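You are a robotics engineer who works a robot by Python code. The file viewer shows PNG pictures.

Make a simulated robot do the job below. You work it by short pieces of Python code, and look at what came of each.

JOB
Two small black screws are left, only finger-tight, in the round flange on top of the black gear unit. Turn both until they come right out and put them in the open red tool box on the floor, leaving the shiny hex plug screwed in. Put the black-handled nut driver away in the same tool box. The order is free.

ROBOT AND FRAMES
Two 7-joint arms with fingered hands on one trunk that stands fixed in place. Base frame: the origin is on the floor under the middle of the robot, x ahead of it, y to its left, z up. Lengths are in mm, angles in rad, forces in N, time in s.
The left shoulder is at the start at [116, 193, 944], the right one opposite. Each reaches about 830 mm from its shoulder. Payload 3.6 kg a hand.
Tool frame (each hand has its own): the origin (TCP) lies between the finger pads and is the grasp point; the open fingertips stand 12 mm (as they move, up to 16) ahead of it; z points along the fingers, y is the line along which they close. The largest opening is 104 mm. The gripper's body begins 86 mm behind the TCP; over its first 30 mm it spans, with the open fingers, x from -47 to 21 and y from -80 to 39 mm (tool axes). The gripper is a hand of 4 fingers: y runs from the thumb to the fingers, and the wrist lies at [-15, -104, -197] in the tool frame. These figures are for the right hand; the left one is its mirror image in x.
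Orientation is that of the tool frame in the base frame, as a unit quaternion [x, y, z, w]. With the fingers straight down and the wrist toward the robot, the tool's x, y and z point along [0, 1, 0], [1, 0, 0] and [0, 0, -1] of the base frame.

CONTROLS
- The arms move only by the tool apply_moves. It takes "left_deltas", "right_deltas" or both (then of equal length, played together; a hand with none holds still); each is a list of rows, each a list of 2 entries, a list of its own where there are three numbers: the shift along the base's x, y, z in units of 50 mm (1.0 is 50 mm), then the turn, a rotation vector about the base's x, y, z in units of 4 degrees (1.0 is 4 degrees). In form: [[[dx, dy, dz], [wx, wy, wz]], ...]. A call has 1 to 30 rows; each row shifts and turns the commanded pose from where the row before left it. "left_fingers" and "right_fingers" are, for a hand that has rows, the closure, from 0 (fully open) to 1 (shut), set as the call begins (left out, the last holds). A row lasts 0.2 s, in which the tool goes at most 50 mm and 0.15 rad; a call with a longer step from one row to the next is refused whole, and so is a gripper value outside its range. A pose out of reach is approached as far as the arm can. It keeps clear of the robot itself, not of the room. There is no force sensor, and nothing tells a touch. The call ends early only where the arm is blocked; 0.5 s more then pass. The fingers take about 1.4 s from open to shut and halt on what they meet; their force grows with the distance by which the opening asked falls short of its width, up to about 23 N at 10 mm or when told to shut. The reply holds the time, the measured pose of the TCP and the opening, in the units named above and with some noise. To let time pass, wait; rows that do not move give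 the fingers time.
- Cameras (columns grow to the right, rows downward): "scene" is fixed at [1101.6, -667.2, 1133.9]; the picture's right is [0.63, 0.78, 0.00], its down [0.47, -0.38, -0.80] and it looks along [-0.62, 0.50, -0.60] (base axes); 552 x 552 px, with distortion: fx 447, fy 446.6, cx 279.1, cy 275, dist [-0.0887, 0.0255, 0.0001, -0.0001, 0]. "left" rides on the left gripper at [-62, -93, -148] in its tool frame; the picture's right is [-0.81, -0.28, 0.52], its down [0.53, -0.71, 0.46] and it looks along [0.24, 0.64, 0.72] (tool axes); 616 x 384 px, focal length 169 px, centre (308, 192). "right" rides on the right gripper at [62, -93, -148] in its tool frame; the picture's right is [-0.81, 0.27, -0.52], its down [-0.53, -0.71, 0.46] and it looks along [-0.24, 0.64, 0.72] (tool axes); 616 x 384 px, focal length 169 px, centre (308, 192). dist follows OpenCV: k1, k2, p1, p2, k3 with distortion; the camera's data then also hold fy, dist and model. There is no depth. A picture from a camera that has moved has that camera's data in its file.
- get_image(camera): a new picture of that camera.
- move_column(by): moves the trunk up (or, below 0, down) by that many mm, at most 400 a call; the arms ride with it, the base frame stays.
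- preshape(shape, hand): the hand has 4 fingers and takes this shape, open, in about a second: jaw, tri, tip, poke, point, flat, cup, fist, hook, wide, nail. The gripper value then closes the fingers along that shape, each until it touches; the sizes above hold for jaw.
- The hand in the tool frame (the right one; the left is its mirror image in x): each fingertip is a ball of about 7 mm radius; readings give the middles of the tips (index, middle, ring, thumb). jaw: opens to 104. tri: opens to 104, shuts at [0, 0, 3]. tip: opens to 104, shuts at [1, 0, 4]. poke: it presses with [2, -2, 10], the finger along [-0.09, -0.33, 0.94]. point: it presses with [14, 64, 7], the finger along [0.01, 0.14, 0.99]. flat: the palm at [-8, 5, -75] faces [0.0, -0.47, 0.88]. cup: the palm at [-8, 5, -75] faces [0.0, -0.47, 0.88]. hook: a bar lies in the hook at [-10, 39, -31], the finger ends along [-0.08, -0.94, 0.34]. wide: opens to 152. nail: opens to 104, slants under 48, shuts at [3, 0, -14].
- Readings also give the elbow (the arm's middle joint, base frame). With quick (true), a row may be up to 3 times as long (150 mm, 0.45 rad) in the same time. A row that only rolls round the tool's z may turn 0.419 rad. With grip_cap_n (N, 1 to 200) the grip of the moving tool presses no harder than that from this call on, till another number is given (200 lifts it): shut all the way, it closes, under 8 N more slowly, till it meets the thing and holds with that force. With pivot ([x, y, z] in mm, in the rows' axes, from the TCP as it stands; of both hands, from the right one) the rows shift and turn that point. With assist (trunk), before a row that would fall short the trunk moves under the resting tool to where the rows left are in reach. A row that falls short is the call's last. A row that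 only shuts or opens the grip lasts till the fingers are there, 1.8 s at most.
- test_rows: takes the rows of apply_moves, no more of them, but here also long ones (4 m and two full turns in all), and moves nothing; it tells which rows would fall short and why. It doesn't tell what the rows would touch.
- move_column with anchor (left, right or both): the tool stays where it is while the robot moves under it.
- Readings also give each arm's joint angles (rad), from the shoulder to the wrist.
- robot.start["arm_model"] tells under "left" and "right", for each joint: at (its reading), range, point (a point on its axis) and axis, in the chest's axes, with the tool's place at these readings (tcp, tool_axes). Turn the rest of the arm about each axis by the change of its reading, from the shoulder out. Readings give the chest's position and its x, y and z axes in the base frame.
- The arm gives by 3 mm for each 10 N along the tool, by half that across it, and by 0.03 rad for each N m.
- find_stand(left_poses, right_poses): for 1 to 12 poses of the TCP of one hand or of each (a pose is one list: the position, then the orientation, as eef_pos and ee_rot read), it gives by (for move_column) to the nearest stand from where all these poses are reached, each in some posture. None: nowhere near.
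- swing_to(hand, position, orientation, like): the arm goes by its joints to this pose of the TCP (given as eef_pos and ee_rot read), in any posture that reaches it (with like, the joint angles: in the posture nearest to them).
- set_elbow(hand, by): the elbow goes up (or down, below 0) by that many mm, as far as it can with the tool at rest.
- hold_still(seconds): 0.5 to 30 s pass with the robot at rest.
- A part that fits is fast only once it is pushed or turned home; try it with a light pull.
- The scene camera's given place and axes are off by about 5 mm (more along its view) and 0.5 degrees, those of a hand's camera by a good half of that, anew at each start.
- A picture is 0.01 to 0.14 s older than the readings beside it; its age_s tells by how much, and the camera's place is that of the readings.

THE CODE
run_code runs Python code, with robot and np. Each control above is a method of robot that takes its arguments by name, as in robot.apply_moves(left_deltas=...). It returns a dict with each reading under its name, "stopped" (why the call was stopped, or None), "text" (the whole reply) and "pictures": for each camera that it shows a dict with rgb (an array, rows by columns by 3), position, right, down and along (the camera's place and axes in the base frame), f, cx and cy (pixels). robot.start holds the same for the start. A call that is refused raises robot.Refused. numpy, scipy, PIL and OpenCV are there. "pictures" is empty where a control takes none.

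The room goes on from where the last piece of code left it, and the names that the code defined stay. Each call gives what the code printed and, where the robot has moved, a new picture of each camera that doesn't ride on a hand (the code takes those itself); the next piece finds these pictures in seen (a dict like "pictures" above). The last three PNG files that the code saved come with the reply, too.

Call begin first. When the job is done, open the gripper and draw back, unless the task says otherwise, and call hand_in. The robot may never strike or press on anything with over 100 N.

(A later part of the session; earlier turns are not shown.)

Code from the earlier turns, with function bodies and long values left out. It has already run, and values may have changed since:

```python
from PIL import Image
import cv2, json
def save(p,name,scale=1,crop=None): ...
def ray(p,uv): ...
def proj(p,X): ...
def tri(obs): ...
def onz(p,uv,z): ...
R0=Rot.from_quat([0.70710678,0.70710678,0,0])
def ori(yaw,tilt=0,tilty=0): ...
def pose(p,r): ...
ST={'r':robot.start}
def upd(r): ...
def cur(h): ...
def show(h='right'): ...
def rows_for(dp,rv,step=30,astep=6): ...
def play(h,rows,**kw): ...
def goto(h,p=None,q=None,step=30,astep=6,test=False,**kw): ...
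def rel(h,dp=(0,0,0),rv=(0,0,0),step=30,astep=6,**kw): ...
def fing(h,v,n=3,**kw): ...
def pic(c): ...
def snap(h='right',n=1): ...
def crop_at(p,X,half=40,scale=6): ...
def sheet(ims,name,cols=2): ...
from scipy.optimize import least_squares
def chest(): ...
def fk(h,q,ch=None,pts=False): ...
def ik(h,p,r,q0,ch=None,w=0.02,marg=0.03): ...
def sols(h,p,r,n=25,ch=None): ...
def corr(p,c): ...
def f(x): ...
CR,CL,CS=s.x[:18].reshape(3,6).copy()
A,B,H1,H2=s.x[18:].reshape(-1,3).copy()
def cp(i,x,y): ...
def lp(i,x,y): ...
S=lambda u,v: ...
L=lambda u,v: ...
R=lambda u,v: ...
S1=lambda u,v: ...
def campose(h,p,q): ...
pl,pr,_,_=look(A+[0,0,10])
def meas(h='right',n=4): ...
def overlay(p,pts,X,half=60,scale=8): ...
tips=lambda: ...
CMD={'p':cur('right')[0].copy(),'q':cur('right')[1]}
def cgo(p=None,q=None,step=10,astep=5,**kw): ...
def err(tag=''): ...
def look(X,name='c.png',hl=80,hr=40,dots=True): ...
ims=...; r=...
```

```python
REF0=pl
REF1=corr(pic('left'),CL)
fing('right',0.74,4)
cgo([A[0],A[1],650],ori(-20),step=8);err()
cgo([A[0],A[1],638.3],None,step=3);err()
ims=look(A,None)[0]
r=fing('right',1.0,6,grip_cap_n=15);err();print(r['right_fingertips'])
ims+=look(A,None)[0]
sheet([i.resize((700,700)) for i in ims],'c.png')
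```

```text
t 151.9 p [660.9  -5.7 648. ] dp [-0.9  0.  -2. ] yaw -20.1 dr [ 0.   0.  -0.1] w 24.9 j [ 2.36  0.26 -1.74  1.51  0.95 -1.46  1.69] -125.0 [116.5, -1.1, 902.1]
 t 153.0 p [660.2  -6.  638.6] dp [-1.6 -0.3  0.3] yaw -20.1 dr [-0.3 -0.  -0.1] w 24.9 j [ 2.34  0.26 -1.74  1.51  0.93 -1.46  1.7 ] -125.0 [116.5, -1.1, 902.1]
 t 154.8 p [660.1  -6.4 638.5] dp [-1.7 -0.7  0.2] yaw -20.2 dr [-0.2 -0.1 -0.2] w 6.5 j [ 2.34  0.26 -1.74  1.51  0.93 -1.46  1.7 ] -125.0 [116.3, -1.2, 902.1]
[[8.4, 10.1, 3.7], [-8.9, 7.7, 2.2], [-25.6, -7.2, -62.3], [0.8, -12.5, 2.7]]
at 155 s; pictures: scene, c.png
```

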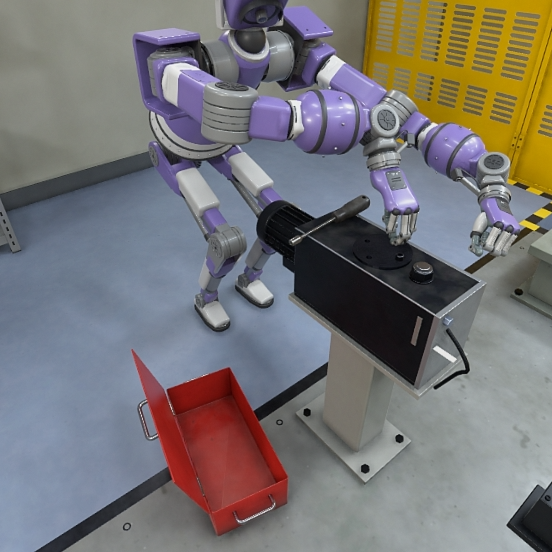

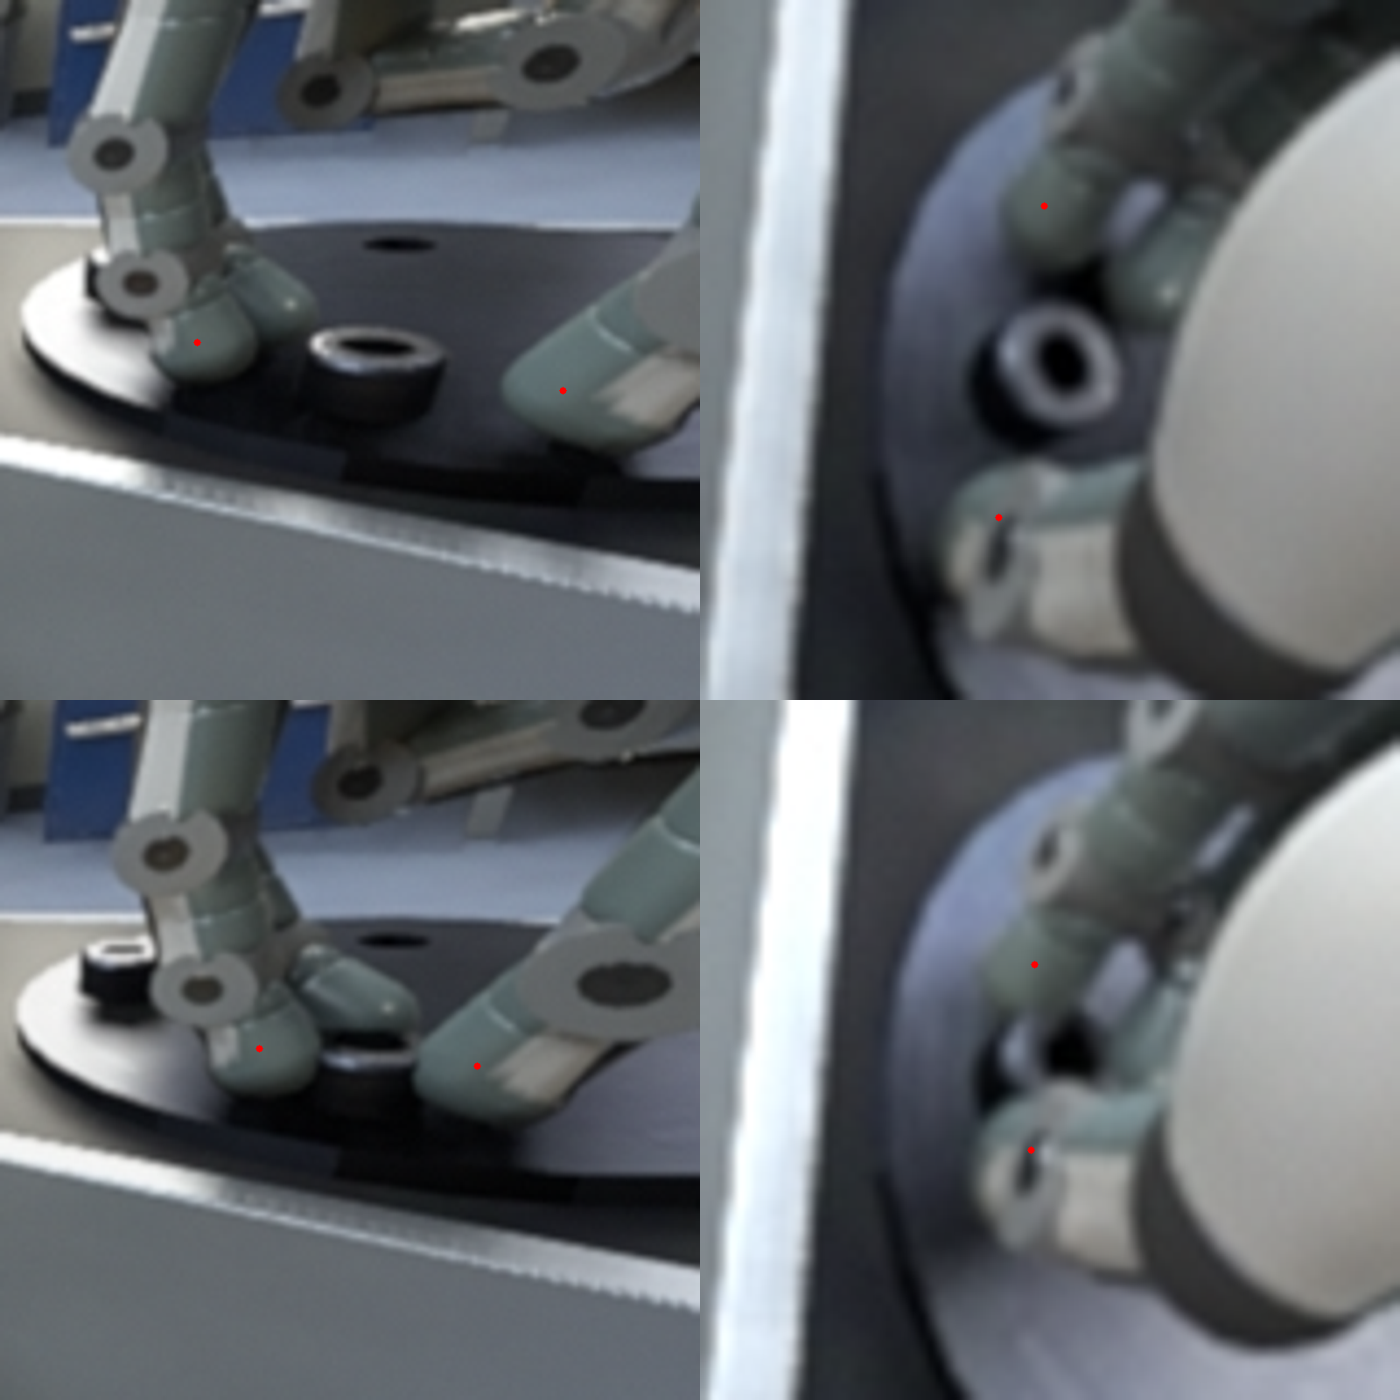

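```python
def tipstr():
    t=ST['r']['right_fingertips'];return f"{t[0]} {t[1]} {t[3]}"
def brief(tag=''):
    p,q=cur('right');r=ST['r'];d=q.inv().apply(p-CMD['p'])
    print(tag,'yaw',round((q*R0.inv()).as_euler('ZYX',degrees=True)[0],1),'p',p,'dtool',d.round(1),'w',r['right_grip_width'],tipstr())
ims=[]
for y in range(-5,101,15):
    r=cgo(None,ori(y));brief()
    if y in(10,55,100): ims+=look(A,None)[0]
    if np.linalg.norm((cur('right')[0]-CMD['p'])[:2])>3.5 or r['right_fingertips'][3][1]>-8: print('slide');ims+=look(A,None)[0];break
sheet([i.resize((500,500)) for i in ims],'c.png')
```

```text
yaw -5.4 p [661.2  -7.9 639. ] dtool [-2.2 -0.4 -0.7] w 4.3 [9.6, 11.4, 5.9] [-8.7, 4.3, 3.5] [1.4, -13.2, 3.3]
 yaw 9.5 p [661.6  -7.8 638.8] dtool [-2.  -0.5 -0.5] w 4.7 [9.6, 11.4, 5.9] [-9.7, 3.2, 2.5] [1.4, -12.8, 2.5]
 yaw 24.9 p [662.8  -6.2 638.9] dtool [-0.9  0.7 -0.6] w 4.4 [7.7, 12.1, 5.1] [-10.0, 5.8, 3.4] [1.4, -12.8, 2.5]
 yaw 39.5 p [664.7  -6.3 638. ] dtool [-2.3  1.9  0.3] w 4.5 [8.8, 11.3, 3.6] [-9.3, 5.8, 3.5] [-9.0, -5.9, -0.5]
slide
at 160 s; pictures: scene, c.png
```

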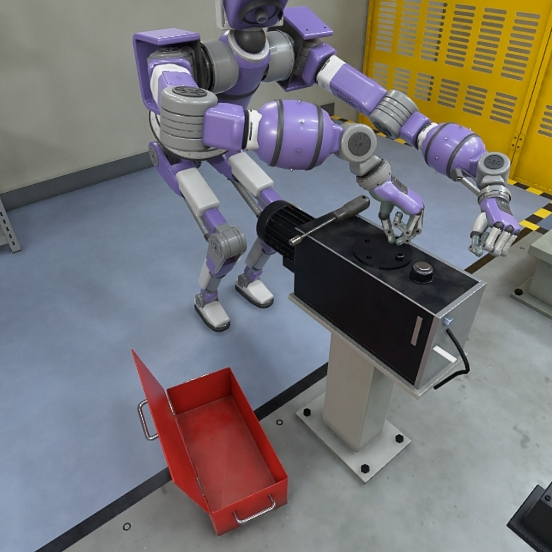

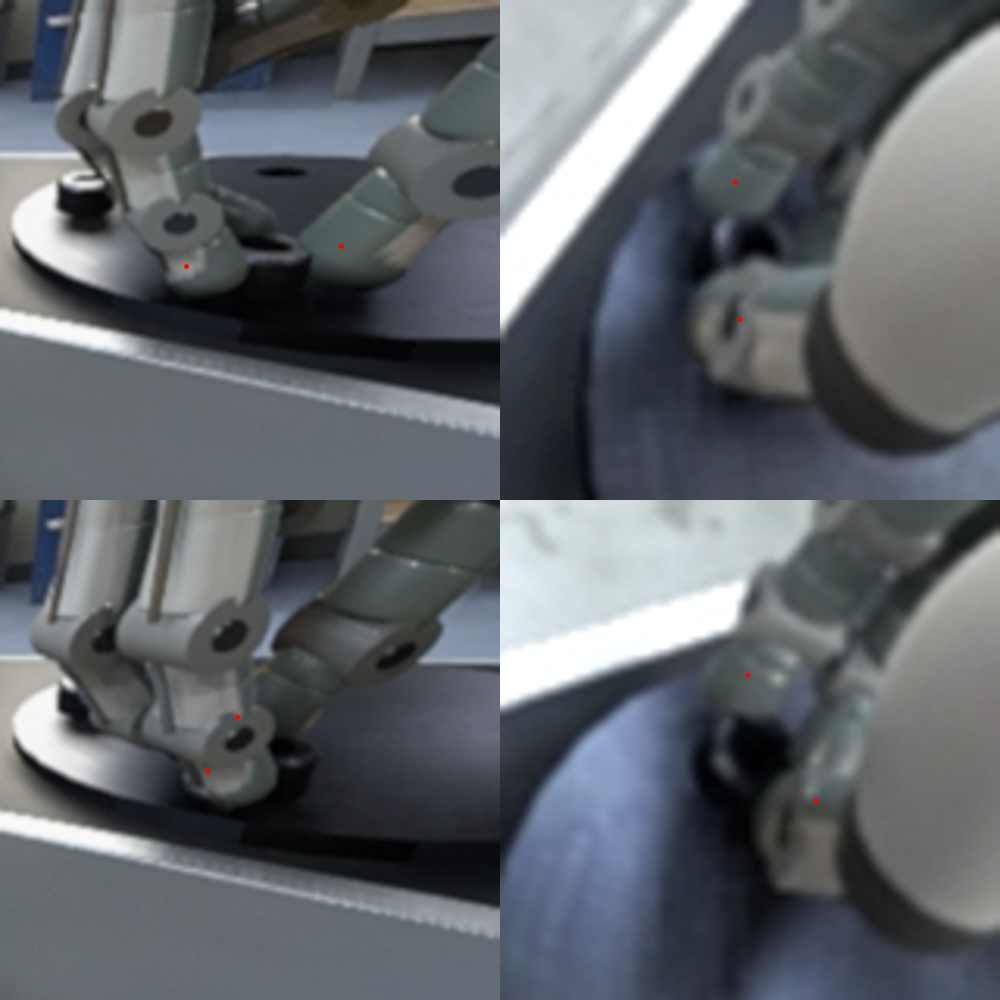

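```python
fing('right',0.74,4);brief()
cgo([A[0],A[1],680],None,step=8);cgo(None,ori(10),astep=7)
def avgpic(c,n=4):
    ps=[pic(c) for i in range(n)];p=dict(ps[-1]);p['rgb']=np.mean([x['rgb'] for x in ps],0).astype(np.uint8);return corr(p,CL if c=='left' else CR)
N=avgpic('left')
def gray(p): return cv2.cvtColor(p['rgb'],cv2.COLOR_RGB2GRAY).astype(np.float32)
def shift(p0,p1,box,s=7):
    x0,y0,x1,y1=box;g0=gray(p0);g1=gray(p1);k=8
    def prep(g,a,b,c,d):
        g=np.sqrt(g[b:d,a:c]);return cv2.resize(g,None,fx=k,fy=k,interpolation=cv2.INTER_CUBIC)
    T=prep(g0,x0,y0,x1,y1);I=prep(g1,x0-s,y0-s,min(616,x1+s),y1+s)
    m=cv2.matchTemplate(I,T,cv2.TM_CCOEFF_NORMED);_,v,_,loc=cv2.minMaxLoc(m)
    return np.array(loc)/k-s,round(v,2)
boxes=dict(A=(493,173,530,188),B=(442,154,466,166),h2=(505,153,530,163),plug=(382,143,420,160),edge=(305,172,345,195))
for k,b in boxes.items(): print(k,shift(REF1,N,b),shift(REF0,N,b))
def cr(p,box,s=10): return Image.fromarray(p['rgb']).crop(box).resize(((box[2]-box[0])*s,(box[3]-box[1])*s),Image.BICUBIC).point(lambda v:255*(v/255)**0.6)
sheet([cr(p,(430,145,550,210),8) for p in (REF0,REF1,N)],'c.png',1)
print(proj(N,A),proj(N,A+[0,0,1]))
```

```text
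yaw 39.6 p [661.7  -6.2 638.3] dtool [-0.3 -0.4  0. ] w 26.0 [8.7, 21.5, 5.0] [-7.7, 21.7, 3.6] [-0.6, -21.4, 3.4]
A (array([ 0.   , -0.125]), 0.98) (array([0.125, 0.   ]), 0.99)
B (array([-0.125,  0.125]), 1.0) (array([0.125, 0.125]), 0.94)
h2 (array([-0.125,  0.125]), 0.99) (array([0.125, 0.25 ]), 0.99)
plug (array([-0.125,  0.125]), 0.99) (array([0.125, 0.25 ]), 0.98)
edge (array([0., 0.]), 1.0) (array([0.125, 0.125]), 1.0)
[506.80403393 182.65151745] [507.14532772 181.46378791]
at 164 s; pictures: scene, c.png
```

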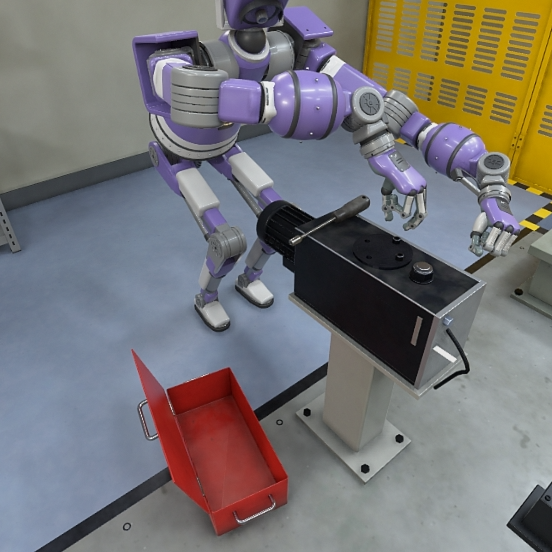

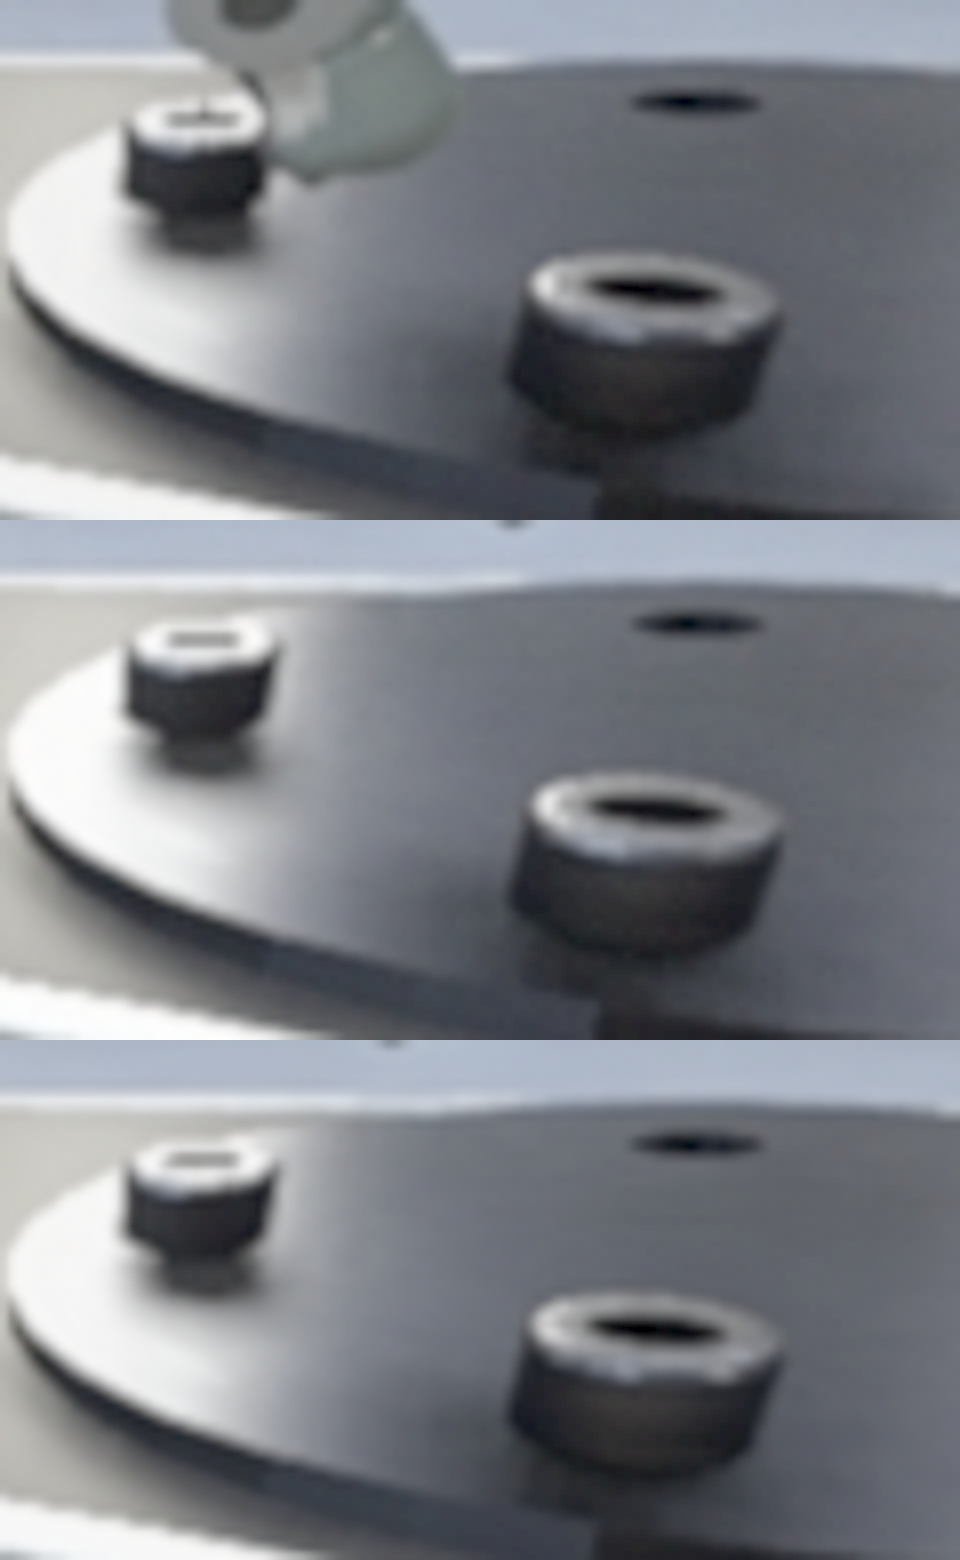

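```python
def at(Sx,yaw,z,off):
    q=ori(yaw);p=np.array([Sx[0],Sx[1],z])-q.apply([off[0],off[1],0]);return p,q
def arc(Sx,y1,z,off,astep=5,**kw):
    y0=(CMD['q']*R0.inv()).as_euler('ZYX',degrees=True)[0];z0=CMD['p'][2]
    n=max(1,int(np.ceil(abs(y1-y0)/astep-1e-6)));rows=[]
    for i in range(1,n+1):
        p,q=at(Sx,y0+(y1-y0)*i/n,z0+(z-z0)*i/n,off)
        rows.append([list(map(float,(p-CMD['p'])/50)),list(map(float,np.degrees((q*CMD['q'].inv()).as_rotvec())/4))]);CMD['p'],CMD['q']=p,q
    return play('right',rows,**kw)
def brief(tag='',Sx=None):
    p,q=cur('right');r=ST['r'];d=q.inv().apply(p-CMD['p']);s=q.inv().apply((SX if Sx is None else Sx)-p)
    print(tag,'yaw',round((q*R0.inv()).as_euler('ZYX',degrees=True)[0],1),'z',p[2],'scr',s[:2].round(1),'dtool',d.round(1),'w',r['right_grip_width'],tipstr())
def slid():
    t=ST['r']['right_fingertips'];return np.linalg.norm((cur('right')[0]-CMD['p'])[:2])>3.8 or t[3][1]>-8 or abs(t[3][0])>4.5
SX=A;off=(-1.0,0)
cgo(*at(A,-20,650,off),step=8);cgo(*at(A,-20,638.5,off),step=3);brief()
r=fing('right',1.0,6,grip_cap_n=8);brief('closed')
ims=look(A,None)[0]
for y in range(-5,101,15):
    r=arc(A,y,638.5,off);brief()
    if y in(55,100): ims+=look(A,None)[0]
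    if slid(): print('slide');ims+=look(A,None)[0];break
sheet([i.resize((500,500)) for i in ims],'c.png')
```

```text
yaw -20.1 z 638.5 scr [-2.   0.6] dtool [ 1.  -0.6  0. ] w 26.5 [9.4, 21.1, 3.3] [-7.7, 21.7, 3.6] [0.2, -22.4, 3.6]
closed yaw -20.2 z 638.3 scr [-2.1  1.2] dtool [ 1.2 -1.2  0.2] w 9.6 [8.7, 9.4, 3.5] [-9.0, 10.2, 3.5] [-0.2, -13.3, 3.1]
 yaw -5.2 z 638.0 scr [-1.4  0.2] dtool [ 0.4 -0.2  0.5] w 7.8 [8.7, 9.4, 3.5] [-9.0, 10.2, 3.5] [1.3, -13.1, 2.4]
 yaw 9.3 z 637.8 scr [-1.3  0.1] dtool [ 0.4 -0.   0.7] w 8.2 [8.7, 9.4, 3.5] [-8.6, 8.9, 2.7] [1.7, -12.1, 2.8]
 yaw 24.5 z 637.7 scr [-1.  0.] dtool [ 0.  -0.   0.8] w 8.7 [8.5, 10.9, 3.4] [-8.6, 8.9, 2.7] [2.6, -11.8, 3.7]
 yaw 39.7 z 639.8 scr [ 0.6 -0.5] dtool [-1.5  0.5 -1.3] w 9.2 [8.5, 10.9, 3.4] [-8.6, 8.9, 2.7] [-0.7, -11.8, 2.5]
 yaw 54.6 z 637.6 scr [2.1 0.6] dtool [-3.  -0.6  0.9] w 8.9 [9.6, 11.8, 4.3] [-9.0, 7.4, 2.6] [-1.7, -11.0, 2.2]
 yaw 69.6 z 638.4 scr [ 0.9 -0.9] dtool [-1.9  0.9  0.1] w 7.8 [7.7, 11.9, 4.3] [-9.2, 8.6, 3.3] [-1.0, -12.2, 3.1]
 yaw 84.7 z 638.1 scr [ 1.3 -0.8] dtool [-2.3  0.8  0.4] w 7.8 [7.2, 11.7, 3.5] [-8.4, 10.0, 2.9] [-1.1, -12.1, 3.1]
 yaw 99.6 z 638.5 scr [-0.1 -1.4] dtool [-0.9  1.4  0. ] w 8.0 [7.2, 11.7, 3.5] [-8.9, 11.2, 3.3] [0.7, -12.2, 2.5]
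at 177 s; pictures: scene, c.png
```

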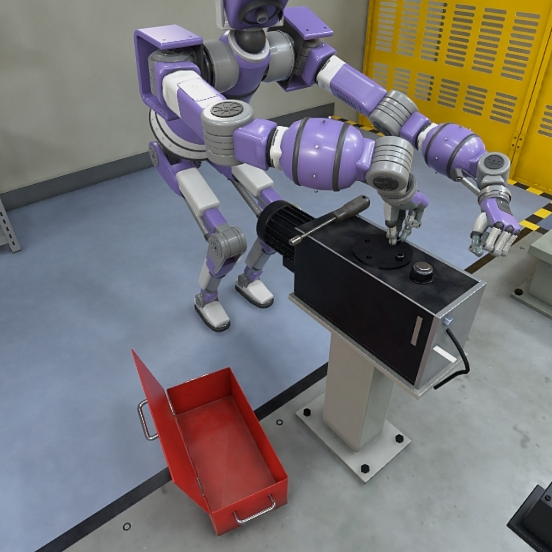

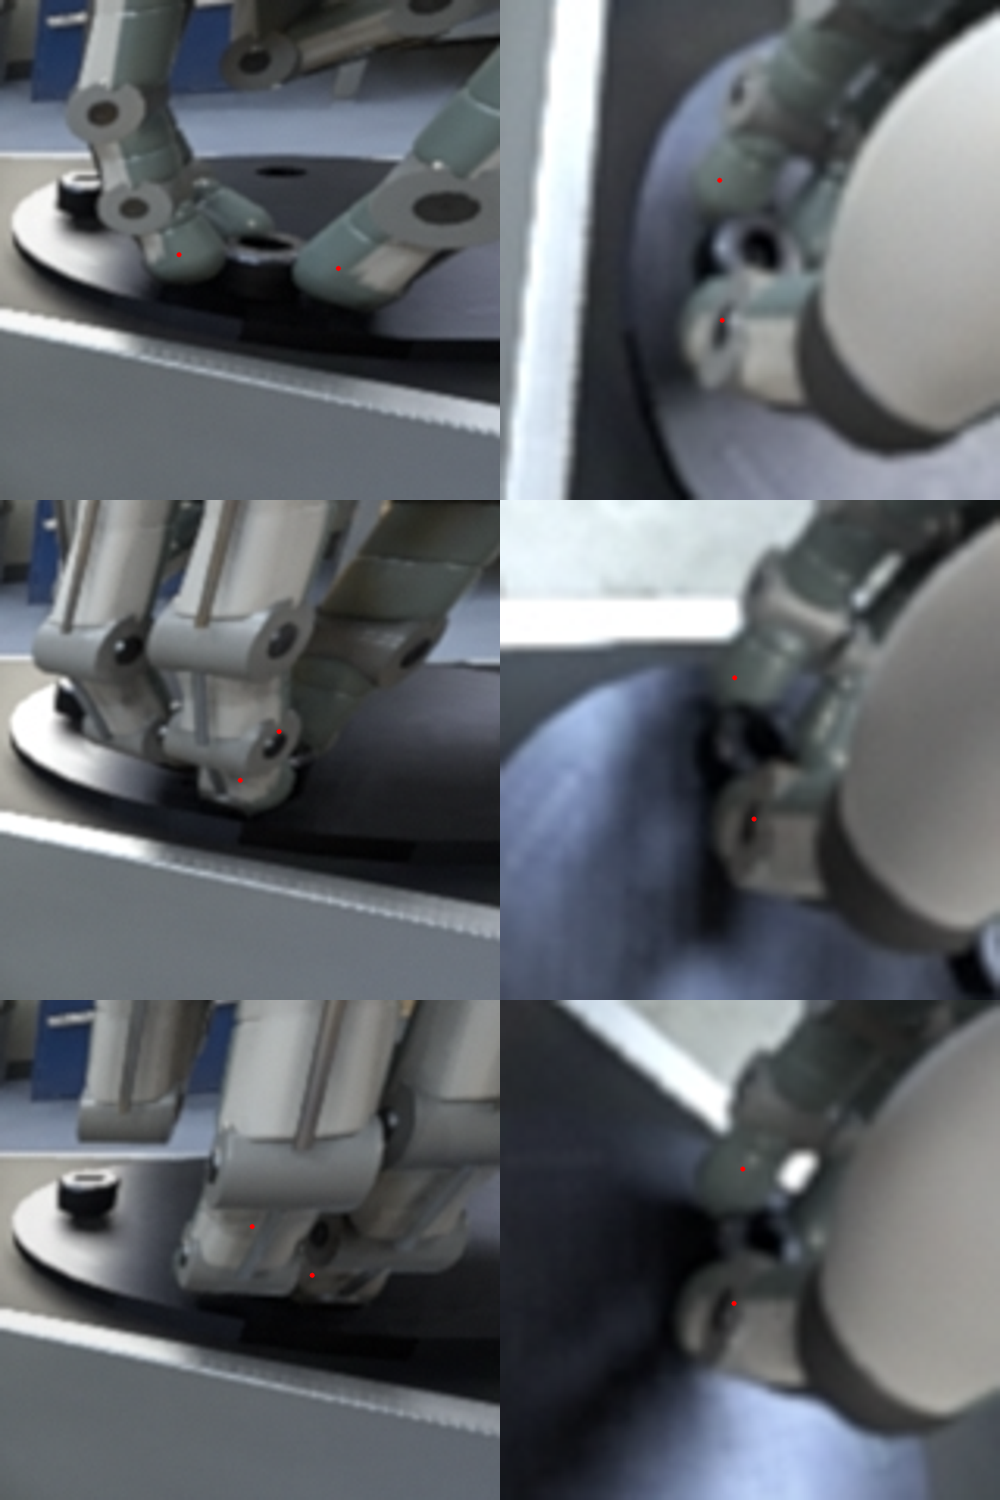

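```python
def pull(d=4):
    z0=cur('right')[0][2];t0=np.array(ST['r']['right_fingertips'])[[0,1,3],2].mean()
    cgo(CMD['p']+[0,0,d],None,step=2);upd(robot.hold_still(seconds=0.5))
    z1=cur('right')[0][2];t1=np.array(ST['r']['right_fingertips'])[[0,1,3],2].mean()
    brief('pull');return round(z1-z0,1),round((z1-t1)-(z0-t0),1)
print(pull())
cgo(CMD['p']-[0,0,4],None,step=2);brief()
fing('right',0.74,4);brief('open')
arc(A,100,644,off);arc(A,10,655,off,astep=8)
def rise(N,key='A',ref=None):
    ref=ref or REF0
    a,v=shift(ref,N,boxes[key],s=14);b=np.mean([shift(REF1,N,boxes[k])[0]+shift(ref,REF1,boxes[k])[0] for k in('plug','edge')],0)
    return round(-(a-b)[1]/1.19,2),v
N=avgpic('left',3);print(rise(N))
sheet([cr(p,(430,145,550,210),8) for p in (REF1,N)],'c.png',1)
```

```text
pull yaw 99.9 z 638.7 scr [-1.  -0.1] dtool [0.1 0.1 3.8] w 9.0 [9.0, 9.6, 3.9] [-9.3, 10.3, 3.2] [-0.7, -12.4, 3.2]
(np.float64(0.2), np.float64(-0.1))
 yaw 99.6 z 638.7 scr [0.1 0.5] dtool [-1.1 -0.5 -0.2] w 9.0 [9.0, 9.6, 3.9] [-9.3, 10.3, 3.2] [-0.7, -12.4, 3.2]
open yaw 99.8 z 639.1 scr [-0.3 -0.8] dtool [-0.7  0.8 -0.6] w 27.9 [7.9, 20.4, 4.3] [-8.6, 21.0, 4.3] [0.2, -21.7, 2.9]
(np.float64(0.26), 0.99)
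at 185 s; pictures: scene, c.png
```

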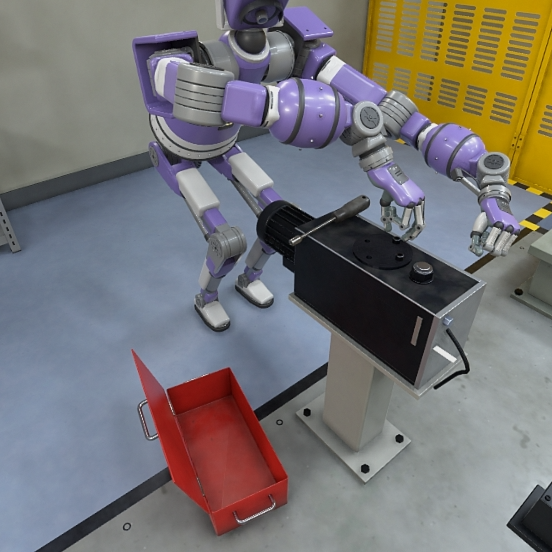

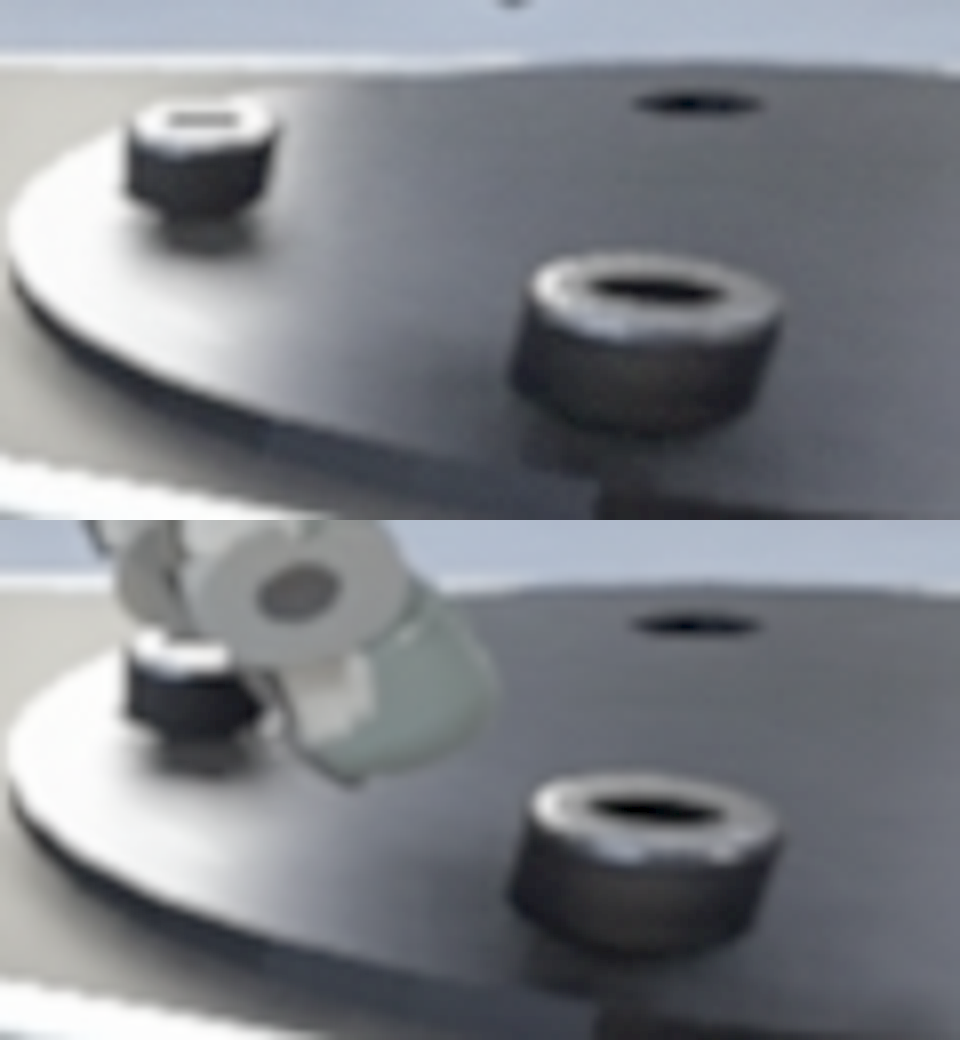

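```python
def shift(p0,p1,box,s=7,k=8):
    x0,y0,x1,y1=box;g0=gray(p0);g1=gray(p1)
    def prep(g,a,b,c,d):
        g=np.sqrt(g[b:d,a:c]);return cv2.resize(g,None,fx=k,fy=k,interpolation=cv2.INTER_CUBIC)
    T=prep(g0,x0,y0,x1,y1);I=prep(g1,x0-s,y0-s,min(616,x1+s),y1+s)
    m=cv2.matchTemplate(I,T,cv2.TM_CCOEFF_NORMED);_,v,_,(i,j)=cv2.minMaxLoc(m)
    di=dj=0
    if 0<i<m.shape[1]-1 and 0<j<m.shape[0]-1:
        di=(m[j,i-1]-m[j,i+1])/(2*(m[j,i-1]-2*m[j,i]+m[j,i+1]));dj=(m[j-1,i]-m[j+1,i])/(2*(m[j-1,i]-2*m[j,i]+m[j+1,i]))
    return np.array([i+di,j+dj])/k-s,round(v,2)
def rise(N,key='A',refs=('plug','h2','B'),sc=1.19):
    a,v=shift(REF1,N,boxes[key],s=14);b=np.mean([shift(REF1,N,boxes[k])[0] for k in refs],0)
    return round(float(-(a-b)[1]/sc),2),v
def measure(Sx,**kw):
    global N
    arc(Sx,(CMD['q']*R0.inv()).as_euler('ZYX',degrees=True)[0],660,off);arc(Sx,10,680,off,astep=8)
    N=avgpic('left',4);return rise(N,**kw)
def stroke(Sx,z,cap,y0=-20,y1=100,verbose=False,opn=0.74):
    arc(Sx,y0,z+12,off,astep=8);cgo(*at(Sx,y0,z,off),step=3)
    r=fing('right',1.0,6,grip_cap_n=cap);brief('closed')
    if slid() or r['right_grip_width']>14: fing('right',opn,4);return 'bad'
    for y in np.linspace(y0,y1,5)[1:]:
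        arc(Sx,y,z,off)
        if verbose: brief()
        if slid(): brief('slide');return 'slid'
    brief('end')
    d=pull();print('pull',d)
    if d[0]>2.2: return 'free'
    cgo(CMD['p']-[0,0,4],None,step=2);fing('right',opn,4);return 'ok'
print(measure(A))
for cap in [8,8,11]:
    s_=stroke(A,638.5,cap);print(s_)
    if s_!='ok': break
    print(cap,'rise',measure(A))
```

```text
(0.14, 0.98)
closed yaw -20.4 z 638.1 scr [-0.8  0.2] dtool [-0.2 -0.3  0.4] w 7.1 [9.2, 9.7, 4.2] [-9.1, 9.4, 4.2] [0.0, -12.0, 3.1]
slide yaw 69.6 z 638.7 scr [3.6 0.2] dtool [-4.5 -0.2 -0.2] w 7.3 [9.5, 13.2, 4.2] [-8.8, 6.4, 2.6] [0.1, -10.6, 2.7]
slid
at 196 s; pictures: scene
```

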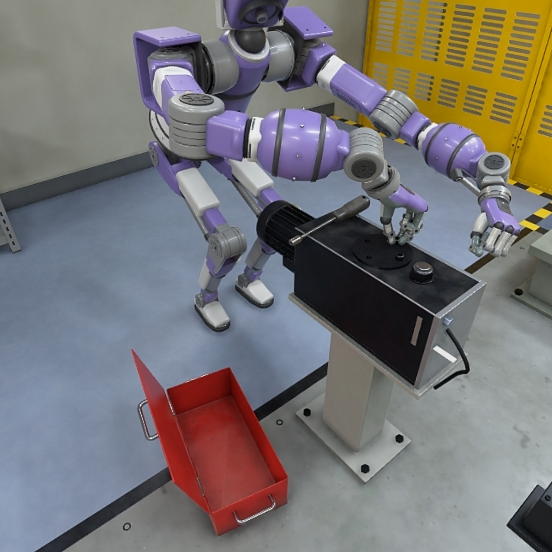

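```python
fing('right',0.74,4);brief('open')
print(measure(A))
N2=avgpic('left',12)
sheet([cr(p,(485,168,535,203),20) for p in (REF1,N2)],'c.png',1)
for k in boxes: print(k,shift(REF1,N2,boxes[k]))
```

```text
open yaw 69.9 z 639.0 scr [-1.7 -0.2] dtool [ 0.7  0.2 -0.5] w 24.9 [9.6, 21.0, 3.6] [-9.1, 20.5, 4.1] [-0.4, -21.9, 3.0]
(0.15, 0.98)
A (array([ 0.22586346, -0.22082996], dtype=float32), 0.98)
B (array([ 0.02420282, -0.04845095], dtype=float32), 1.0)
h2 (array([ 0.03585815, -0.04174519], dtype=float32), 0.99)
plug (array([ 0.04799652, -0.04663754], dtype=float32), 1.0)
edge (array([ 0.00999165, -0.02927446], dtype=float32), 1.0)
at 201 s; pictures: scene, c.png
```

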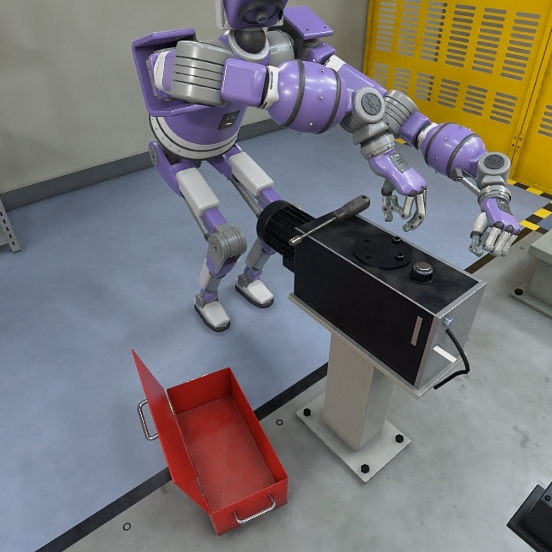

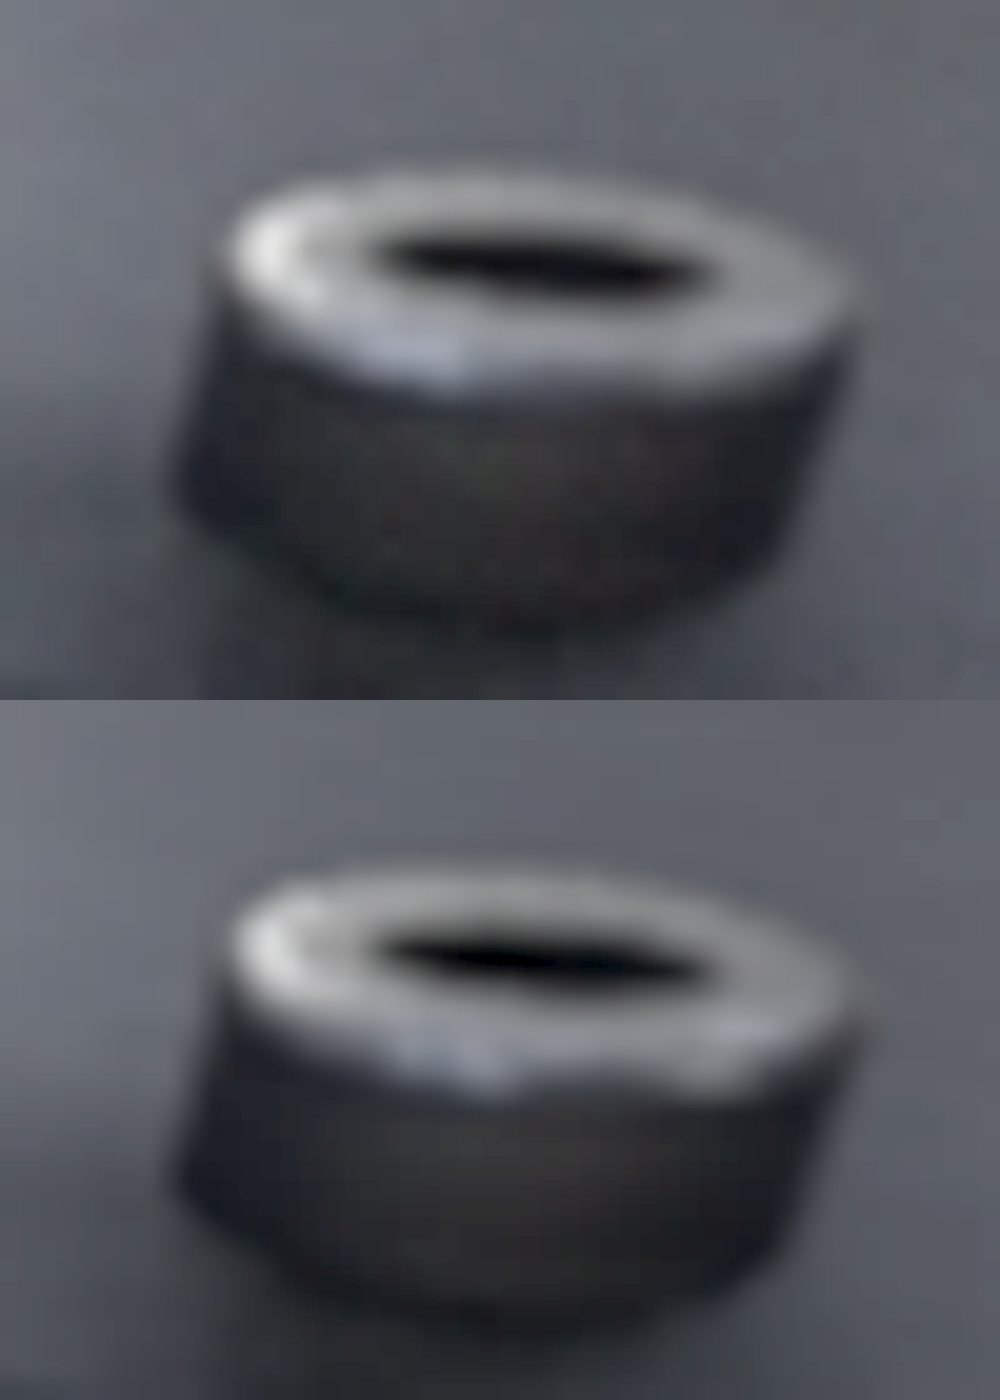

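```python
show()
upd(robot.set_elbow(hand='right',by=-110));show();err()
def stroke2(Sx,z,cap,y0=-20,y1=100,inc=10,astep=2.5,off0=(-1,0),gain=0.6,verbose=True,close=1.0):
    o=np.array(off0,float)
    arc(Sx,y0,z+12,o,astep=8);cgo(*at(Sx,y0,z,o),step=3)
    for i in range(2):
        p,q=cur('right');s=q.inv().apply(Sx-p)[:2];e=s-np.array(off0)
        if np.abs(e).max()<0.7: break
        o=o-e*0.8;cgo(*at(Sx,y0,z,o))
    if verbose: brief('pre')
    r=fing('right',close,6,grip_cap_n=cap);brief('closed')
    if slid2(Sx) or r['right_grip_width']>14: return 'bad'
    y=y0
    while y<y1-1e-6:
        y=min(y1,y+inc);arc(Sx,y,z,o,astep=astep)
        if verbose: brief(f'o={o.round(1)}')
        if slid2(Sx): brief('slide');return 'slid'
        p,q=cur('right');s=q.inv().apply(Sx-p)[:2]
        o[0]=np.clip(o[0]-gain*(s[0]-off0[0]*0.5),-4,2)
    return 'ok'
def slid2(Sx):
    t=ST['r']['right_fingertips'];p,q=cur('right');s=q.inv().apply(Sx-p)[:2]
    return abs(s[0])>4 or t[3][1]>-7.5 or abs(t[3][0])>5
print(stroke2(A,638.5,20))
ims=look(A)
```

```text
t 201.1 right [660.5  -4.8 679.5] ypr [ 9.8  0.  -0.3] w 26.5 j [ 2.58  0.38 -1.95  1.62  1.15 -1.    1.28] elb [427.5, -282.7, 949.7] trunk [-125.0, 411.0]
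t 202.5 right [660.4  -4.6 679.1] ypr [ 9.8  0.  -0.2] w 26.5 j [ 2.16  0.41 -1.38  1.62  0.87 -1.36  1.03] elb [426.3, -289.6, 842.0] trunk [-125.0, 411.0]
 t 202.5 p [660.4  -4.6 679.1] dp [-1.2  0.1 -0.9] yaw 9.8 dr [-0.2 -0.  -0.2] w 26.5 j [ 2.16  0.41 -1.38  1.62  0.87 -1.36  1.03] -125.0 [116.9, -0.5, 902.7]
pre yaw -20.1 z 637.7 scr [ 0.  -1.6] dtool [-0.6  0.4  0.8] w 28.7 [8.8, 19.3, 3.8] [-8.5, 21.1, 4.3] [0.1, -22.2, 1.4]
closed yaw -20.2 z 639.4 scr [ 0.5 -0.8] dtool [-1.1 -0.5 -0.9] w 2.0 [11.3, 7.9, 5.1] [-8.6, 8.1, 3.2] [0.4, -12.8, 3.8]
o=[-0.6 -1.3] yaw -10.4 z 637.6 scr [ 0.8 -1.1] dtool [-1.4 -0.2  0.9] w 2.2 [11.3, 7.9, 5.1] [-8.4, 6.1, 2.9] [2.1, -12.3, 2.2]
o=[-1.4 -1.3] yaw -0.6 z 638.6 scr [0.6 0.2] dtool [-2.  -1.5 -0.1] w 2.5 [5.2, 10.8, 5.4] [-8.9, 6.4, 2.2] [1.9, -14.5, 2.8]
o=[-2.  -1.3] yaw 9.3 z 638.5 scr [ 0.4 -1.1] dtool [-2.5 -0.2 -0. ] w 3.2 [7.5, 9.9, 5.7] [-10.3, 5.0, 2.9] [2.4, -13.0, 3.0]
o=[-2.6 -1.3] yaw 19.1 z 638.7 scr [ 0.2 -1.2] dtool [-2.8 -0.1 -0.2] w 3.2 [6.0, 9.4, 4.9] [-10.3, 5.0, 2.9] [0.5, -11.9, 3.1]
o=[-3.  -1.3] yaw 29.5 z 640.0 scr [-0.8 -4. ] dtool [-2.2  2.7 -1.5] w 0.1 [10.2, 5.8, 3.8] [-11.1, 7.8, 3.7] [-10.3, 3.9, -2.9]
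slide yaw 29.5 z 640.0 scr [-0.8 -4. ] dtool [-2.2  2.7 -1.5] w 0.1 [10.2, 5.8, 3.8] [-11.1, 7.8, 3.7] [-10.3, 3.9, -2.9]
slid
at 214 s; pictures: scene, c.png
```

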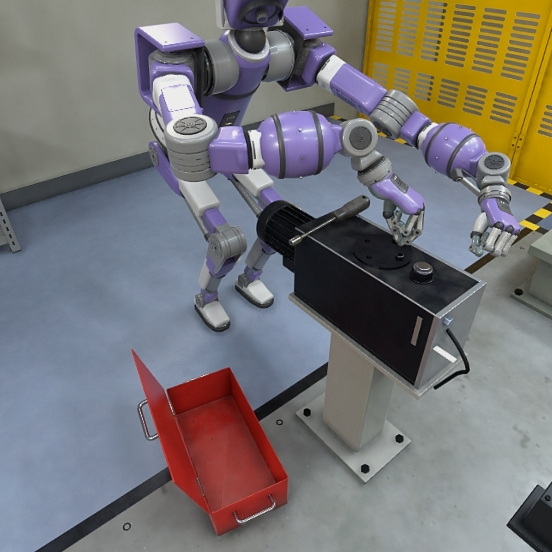

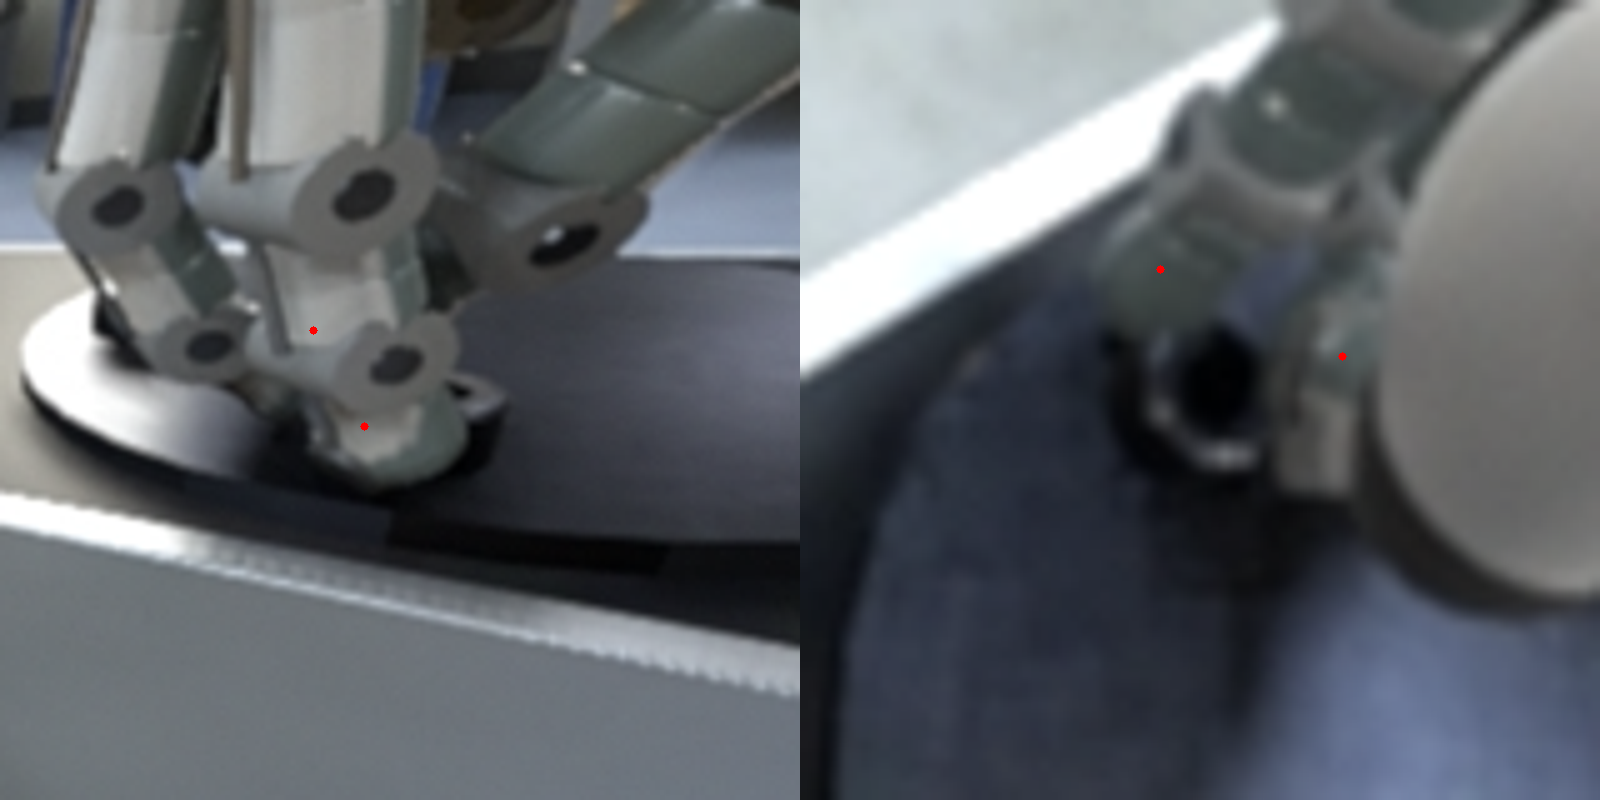

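```python
fing('right',0.74,4);brief('open')
print(measure(A))
N2=avgpic('left',8)
sheet([cr(p,(485,168,535,203),14) for p in (REF1,N2)],'c.png',1)
for k in boxes: print(k,shift(REF1,N2,boxes[k]))
```

```text
open yaw 29.8 z 637.8 scr [-3.1 -0.1] dtool [ 0.1 -1.2  0.7] w 26.6 [8.7, 21.0, 4.0] [-8.8, 20.8, 4.7] [0.5, -19.5, 3.5]
(0.21, 0.98)
A (array([ 0.208642  , -0.24331188], dtype=float32), 0.98)
B (array([-0.00491095,  0.00402975], dtype=float32), 1.0)
h2 (array([-0.03187799,  0.01982641], dtype=float32), 1.0)
plug (array([-0.00779438,  0.00061369], dtype=float32), 1.0)
edge (array([0.01215839, 0.00774431], dtype=float32), 1.0)
at 217 s; pictures: scene, c.png
```

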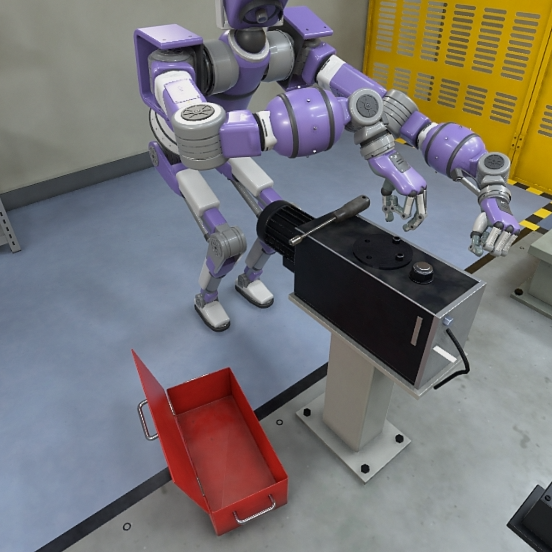

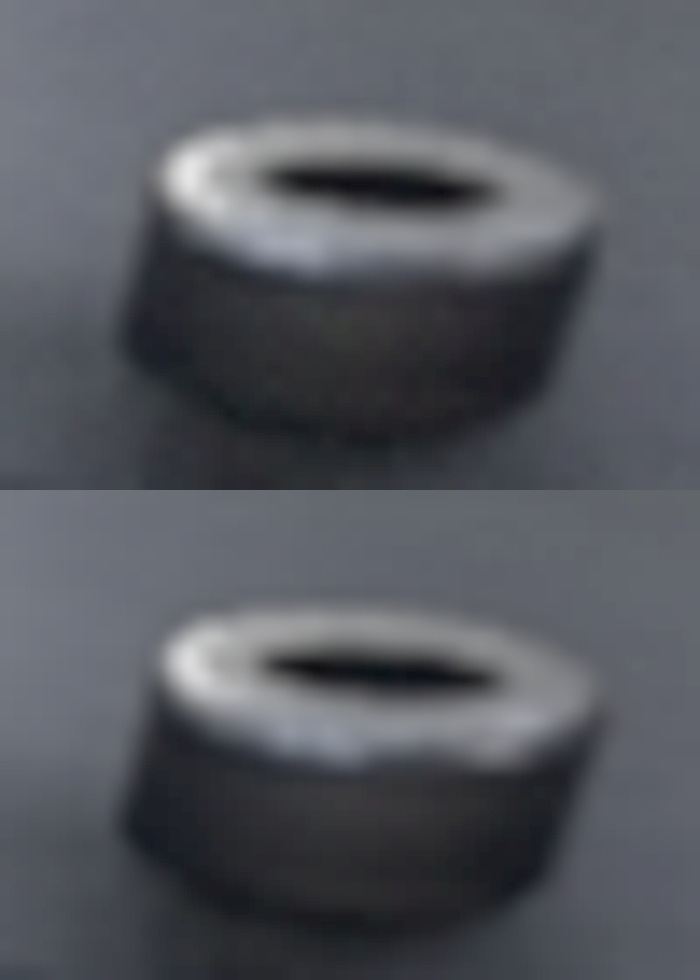

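```python
from scipy.ndimage import gaussian_filter
def hexfit(p,C,plot=False,rr=5.0,g=2.2):
    # C: 3D centre of head top guess
    u,v=proj(p,C);J=np.array([proj(p,C+[1,0,0])-(u,v),proj(p,C+[0,1,0])-(u,v)]).T;Ji=np.linalg.inv(J)
    im=(gray(p)/255)**g;h=18;k=6
    u0,v0=int(u)-h,int(v)-h;sub=im[v0:v0+2*h,u0:u0+2*h]
    yy,xx=np.mgrid[0:2*h,0:2*h]
    # find dark centre
    best=None
    Y,X=(np.mgrid[0:2*h*k,0:2*h*k]+.5)/k-.5
    def loc(c,X,Y):
        dx=X+u0-c[0];dy=Y+v0-c[1];return Ji[0,0]*dx+Ji[0,1]*dy,Ji[1,0]*dx+Ji[1,1]*dy
    for du in np.arange(-7,7.1,.5):
      for dv in np.arange(-10,7.1,.5):
        a,b=loc((u+du,v+dv),xx,yy);r=np.hypot(a,b);s=np.sqrt(sub)[(r>4)&(r<5.8)].mean()-np.sqrt(sub)[r<2.5].mean()
        if best is None or s>best[0]: best=(s,u+du,v+dv)
    c0=np.array(best[1:]);a0,b0=loc(c0,xx,yy);m=np.hypot(a0,b0)<rr
    def model(x,th):
        a,b=loc(x[:2],X,Y);d=np.max([np.abs(a*np.cos(th+i*np.pi/3)+b*np.sin(th+i*np.pi/3)) for i in range(3)],0)
        M=np.clip((x[2]-d)/0.15+.5,0,1);M=gaussian_filter(M,abs(x[3])*k).reshape(2*h,k,2*h,k).mean((1,3))
        Am=np.stack([M,1-M,(1-M)*a0,(1-M)*b0],-1)[m];co=np.linalg.lstsq(Am,sub[m],rcond=None)[0]
        return Am@co-sub[m]
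    res=[];x=np.r_[c0,3.2,.5]
    for th in range(0,60,5):
        s=least_squares(model,x,args=(np.radians(th),),diff_step=None,x_scale=[1,1,1,1],max_nfev=15);x=s.x;res.append(s.cost)
    res=np.array(res);z=(res*np.exp(1j*np.radians(np.arange(0,60,5)*6))).sum()
    return round((np.degrees(np.angle(-z))/6)%60,1),round(float(res.min()/res.max()),2),x.round(2)
for nm,p in dict(REF0=REF0,REF1=REF1,N=N,N2=N2).items(): print(nm,hexfit(p,A+[0,0,1.5]),hexfit(p,A+[0,0,1.5],g=1)[:2])
```

```text
REF0 (np.float64(44.8), 0.79, array([510.06, 180.74,   3.8 ,   0.57])) (np.float64(2.1), 0.91)
REF1 (np.float64(33.6), 0.72, array([509.98, 180.72,   3.88,   0.71])) (np.float64(22.5), 0.7)
N (np.float64(18.0), 0.74, array([509.94, 180.49,   3.7 ,   0.59])) (np.float64(43.9), 0.43)
N2 (np.float64(19.3), 0.74, array([509.74, 180.44,   3.59,   0.58])) (np.float64(39.7), 0.42)
at 217 s; pictures: none, as the robot has not moved
```

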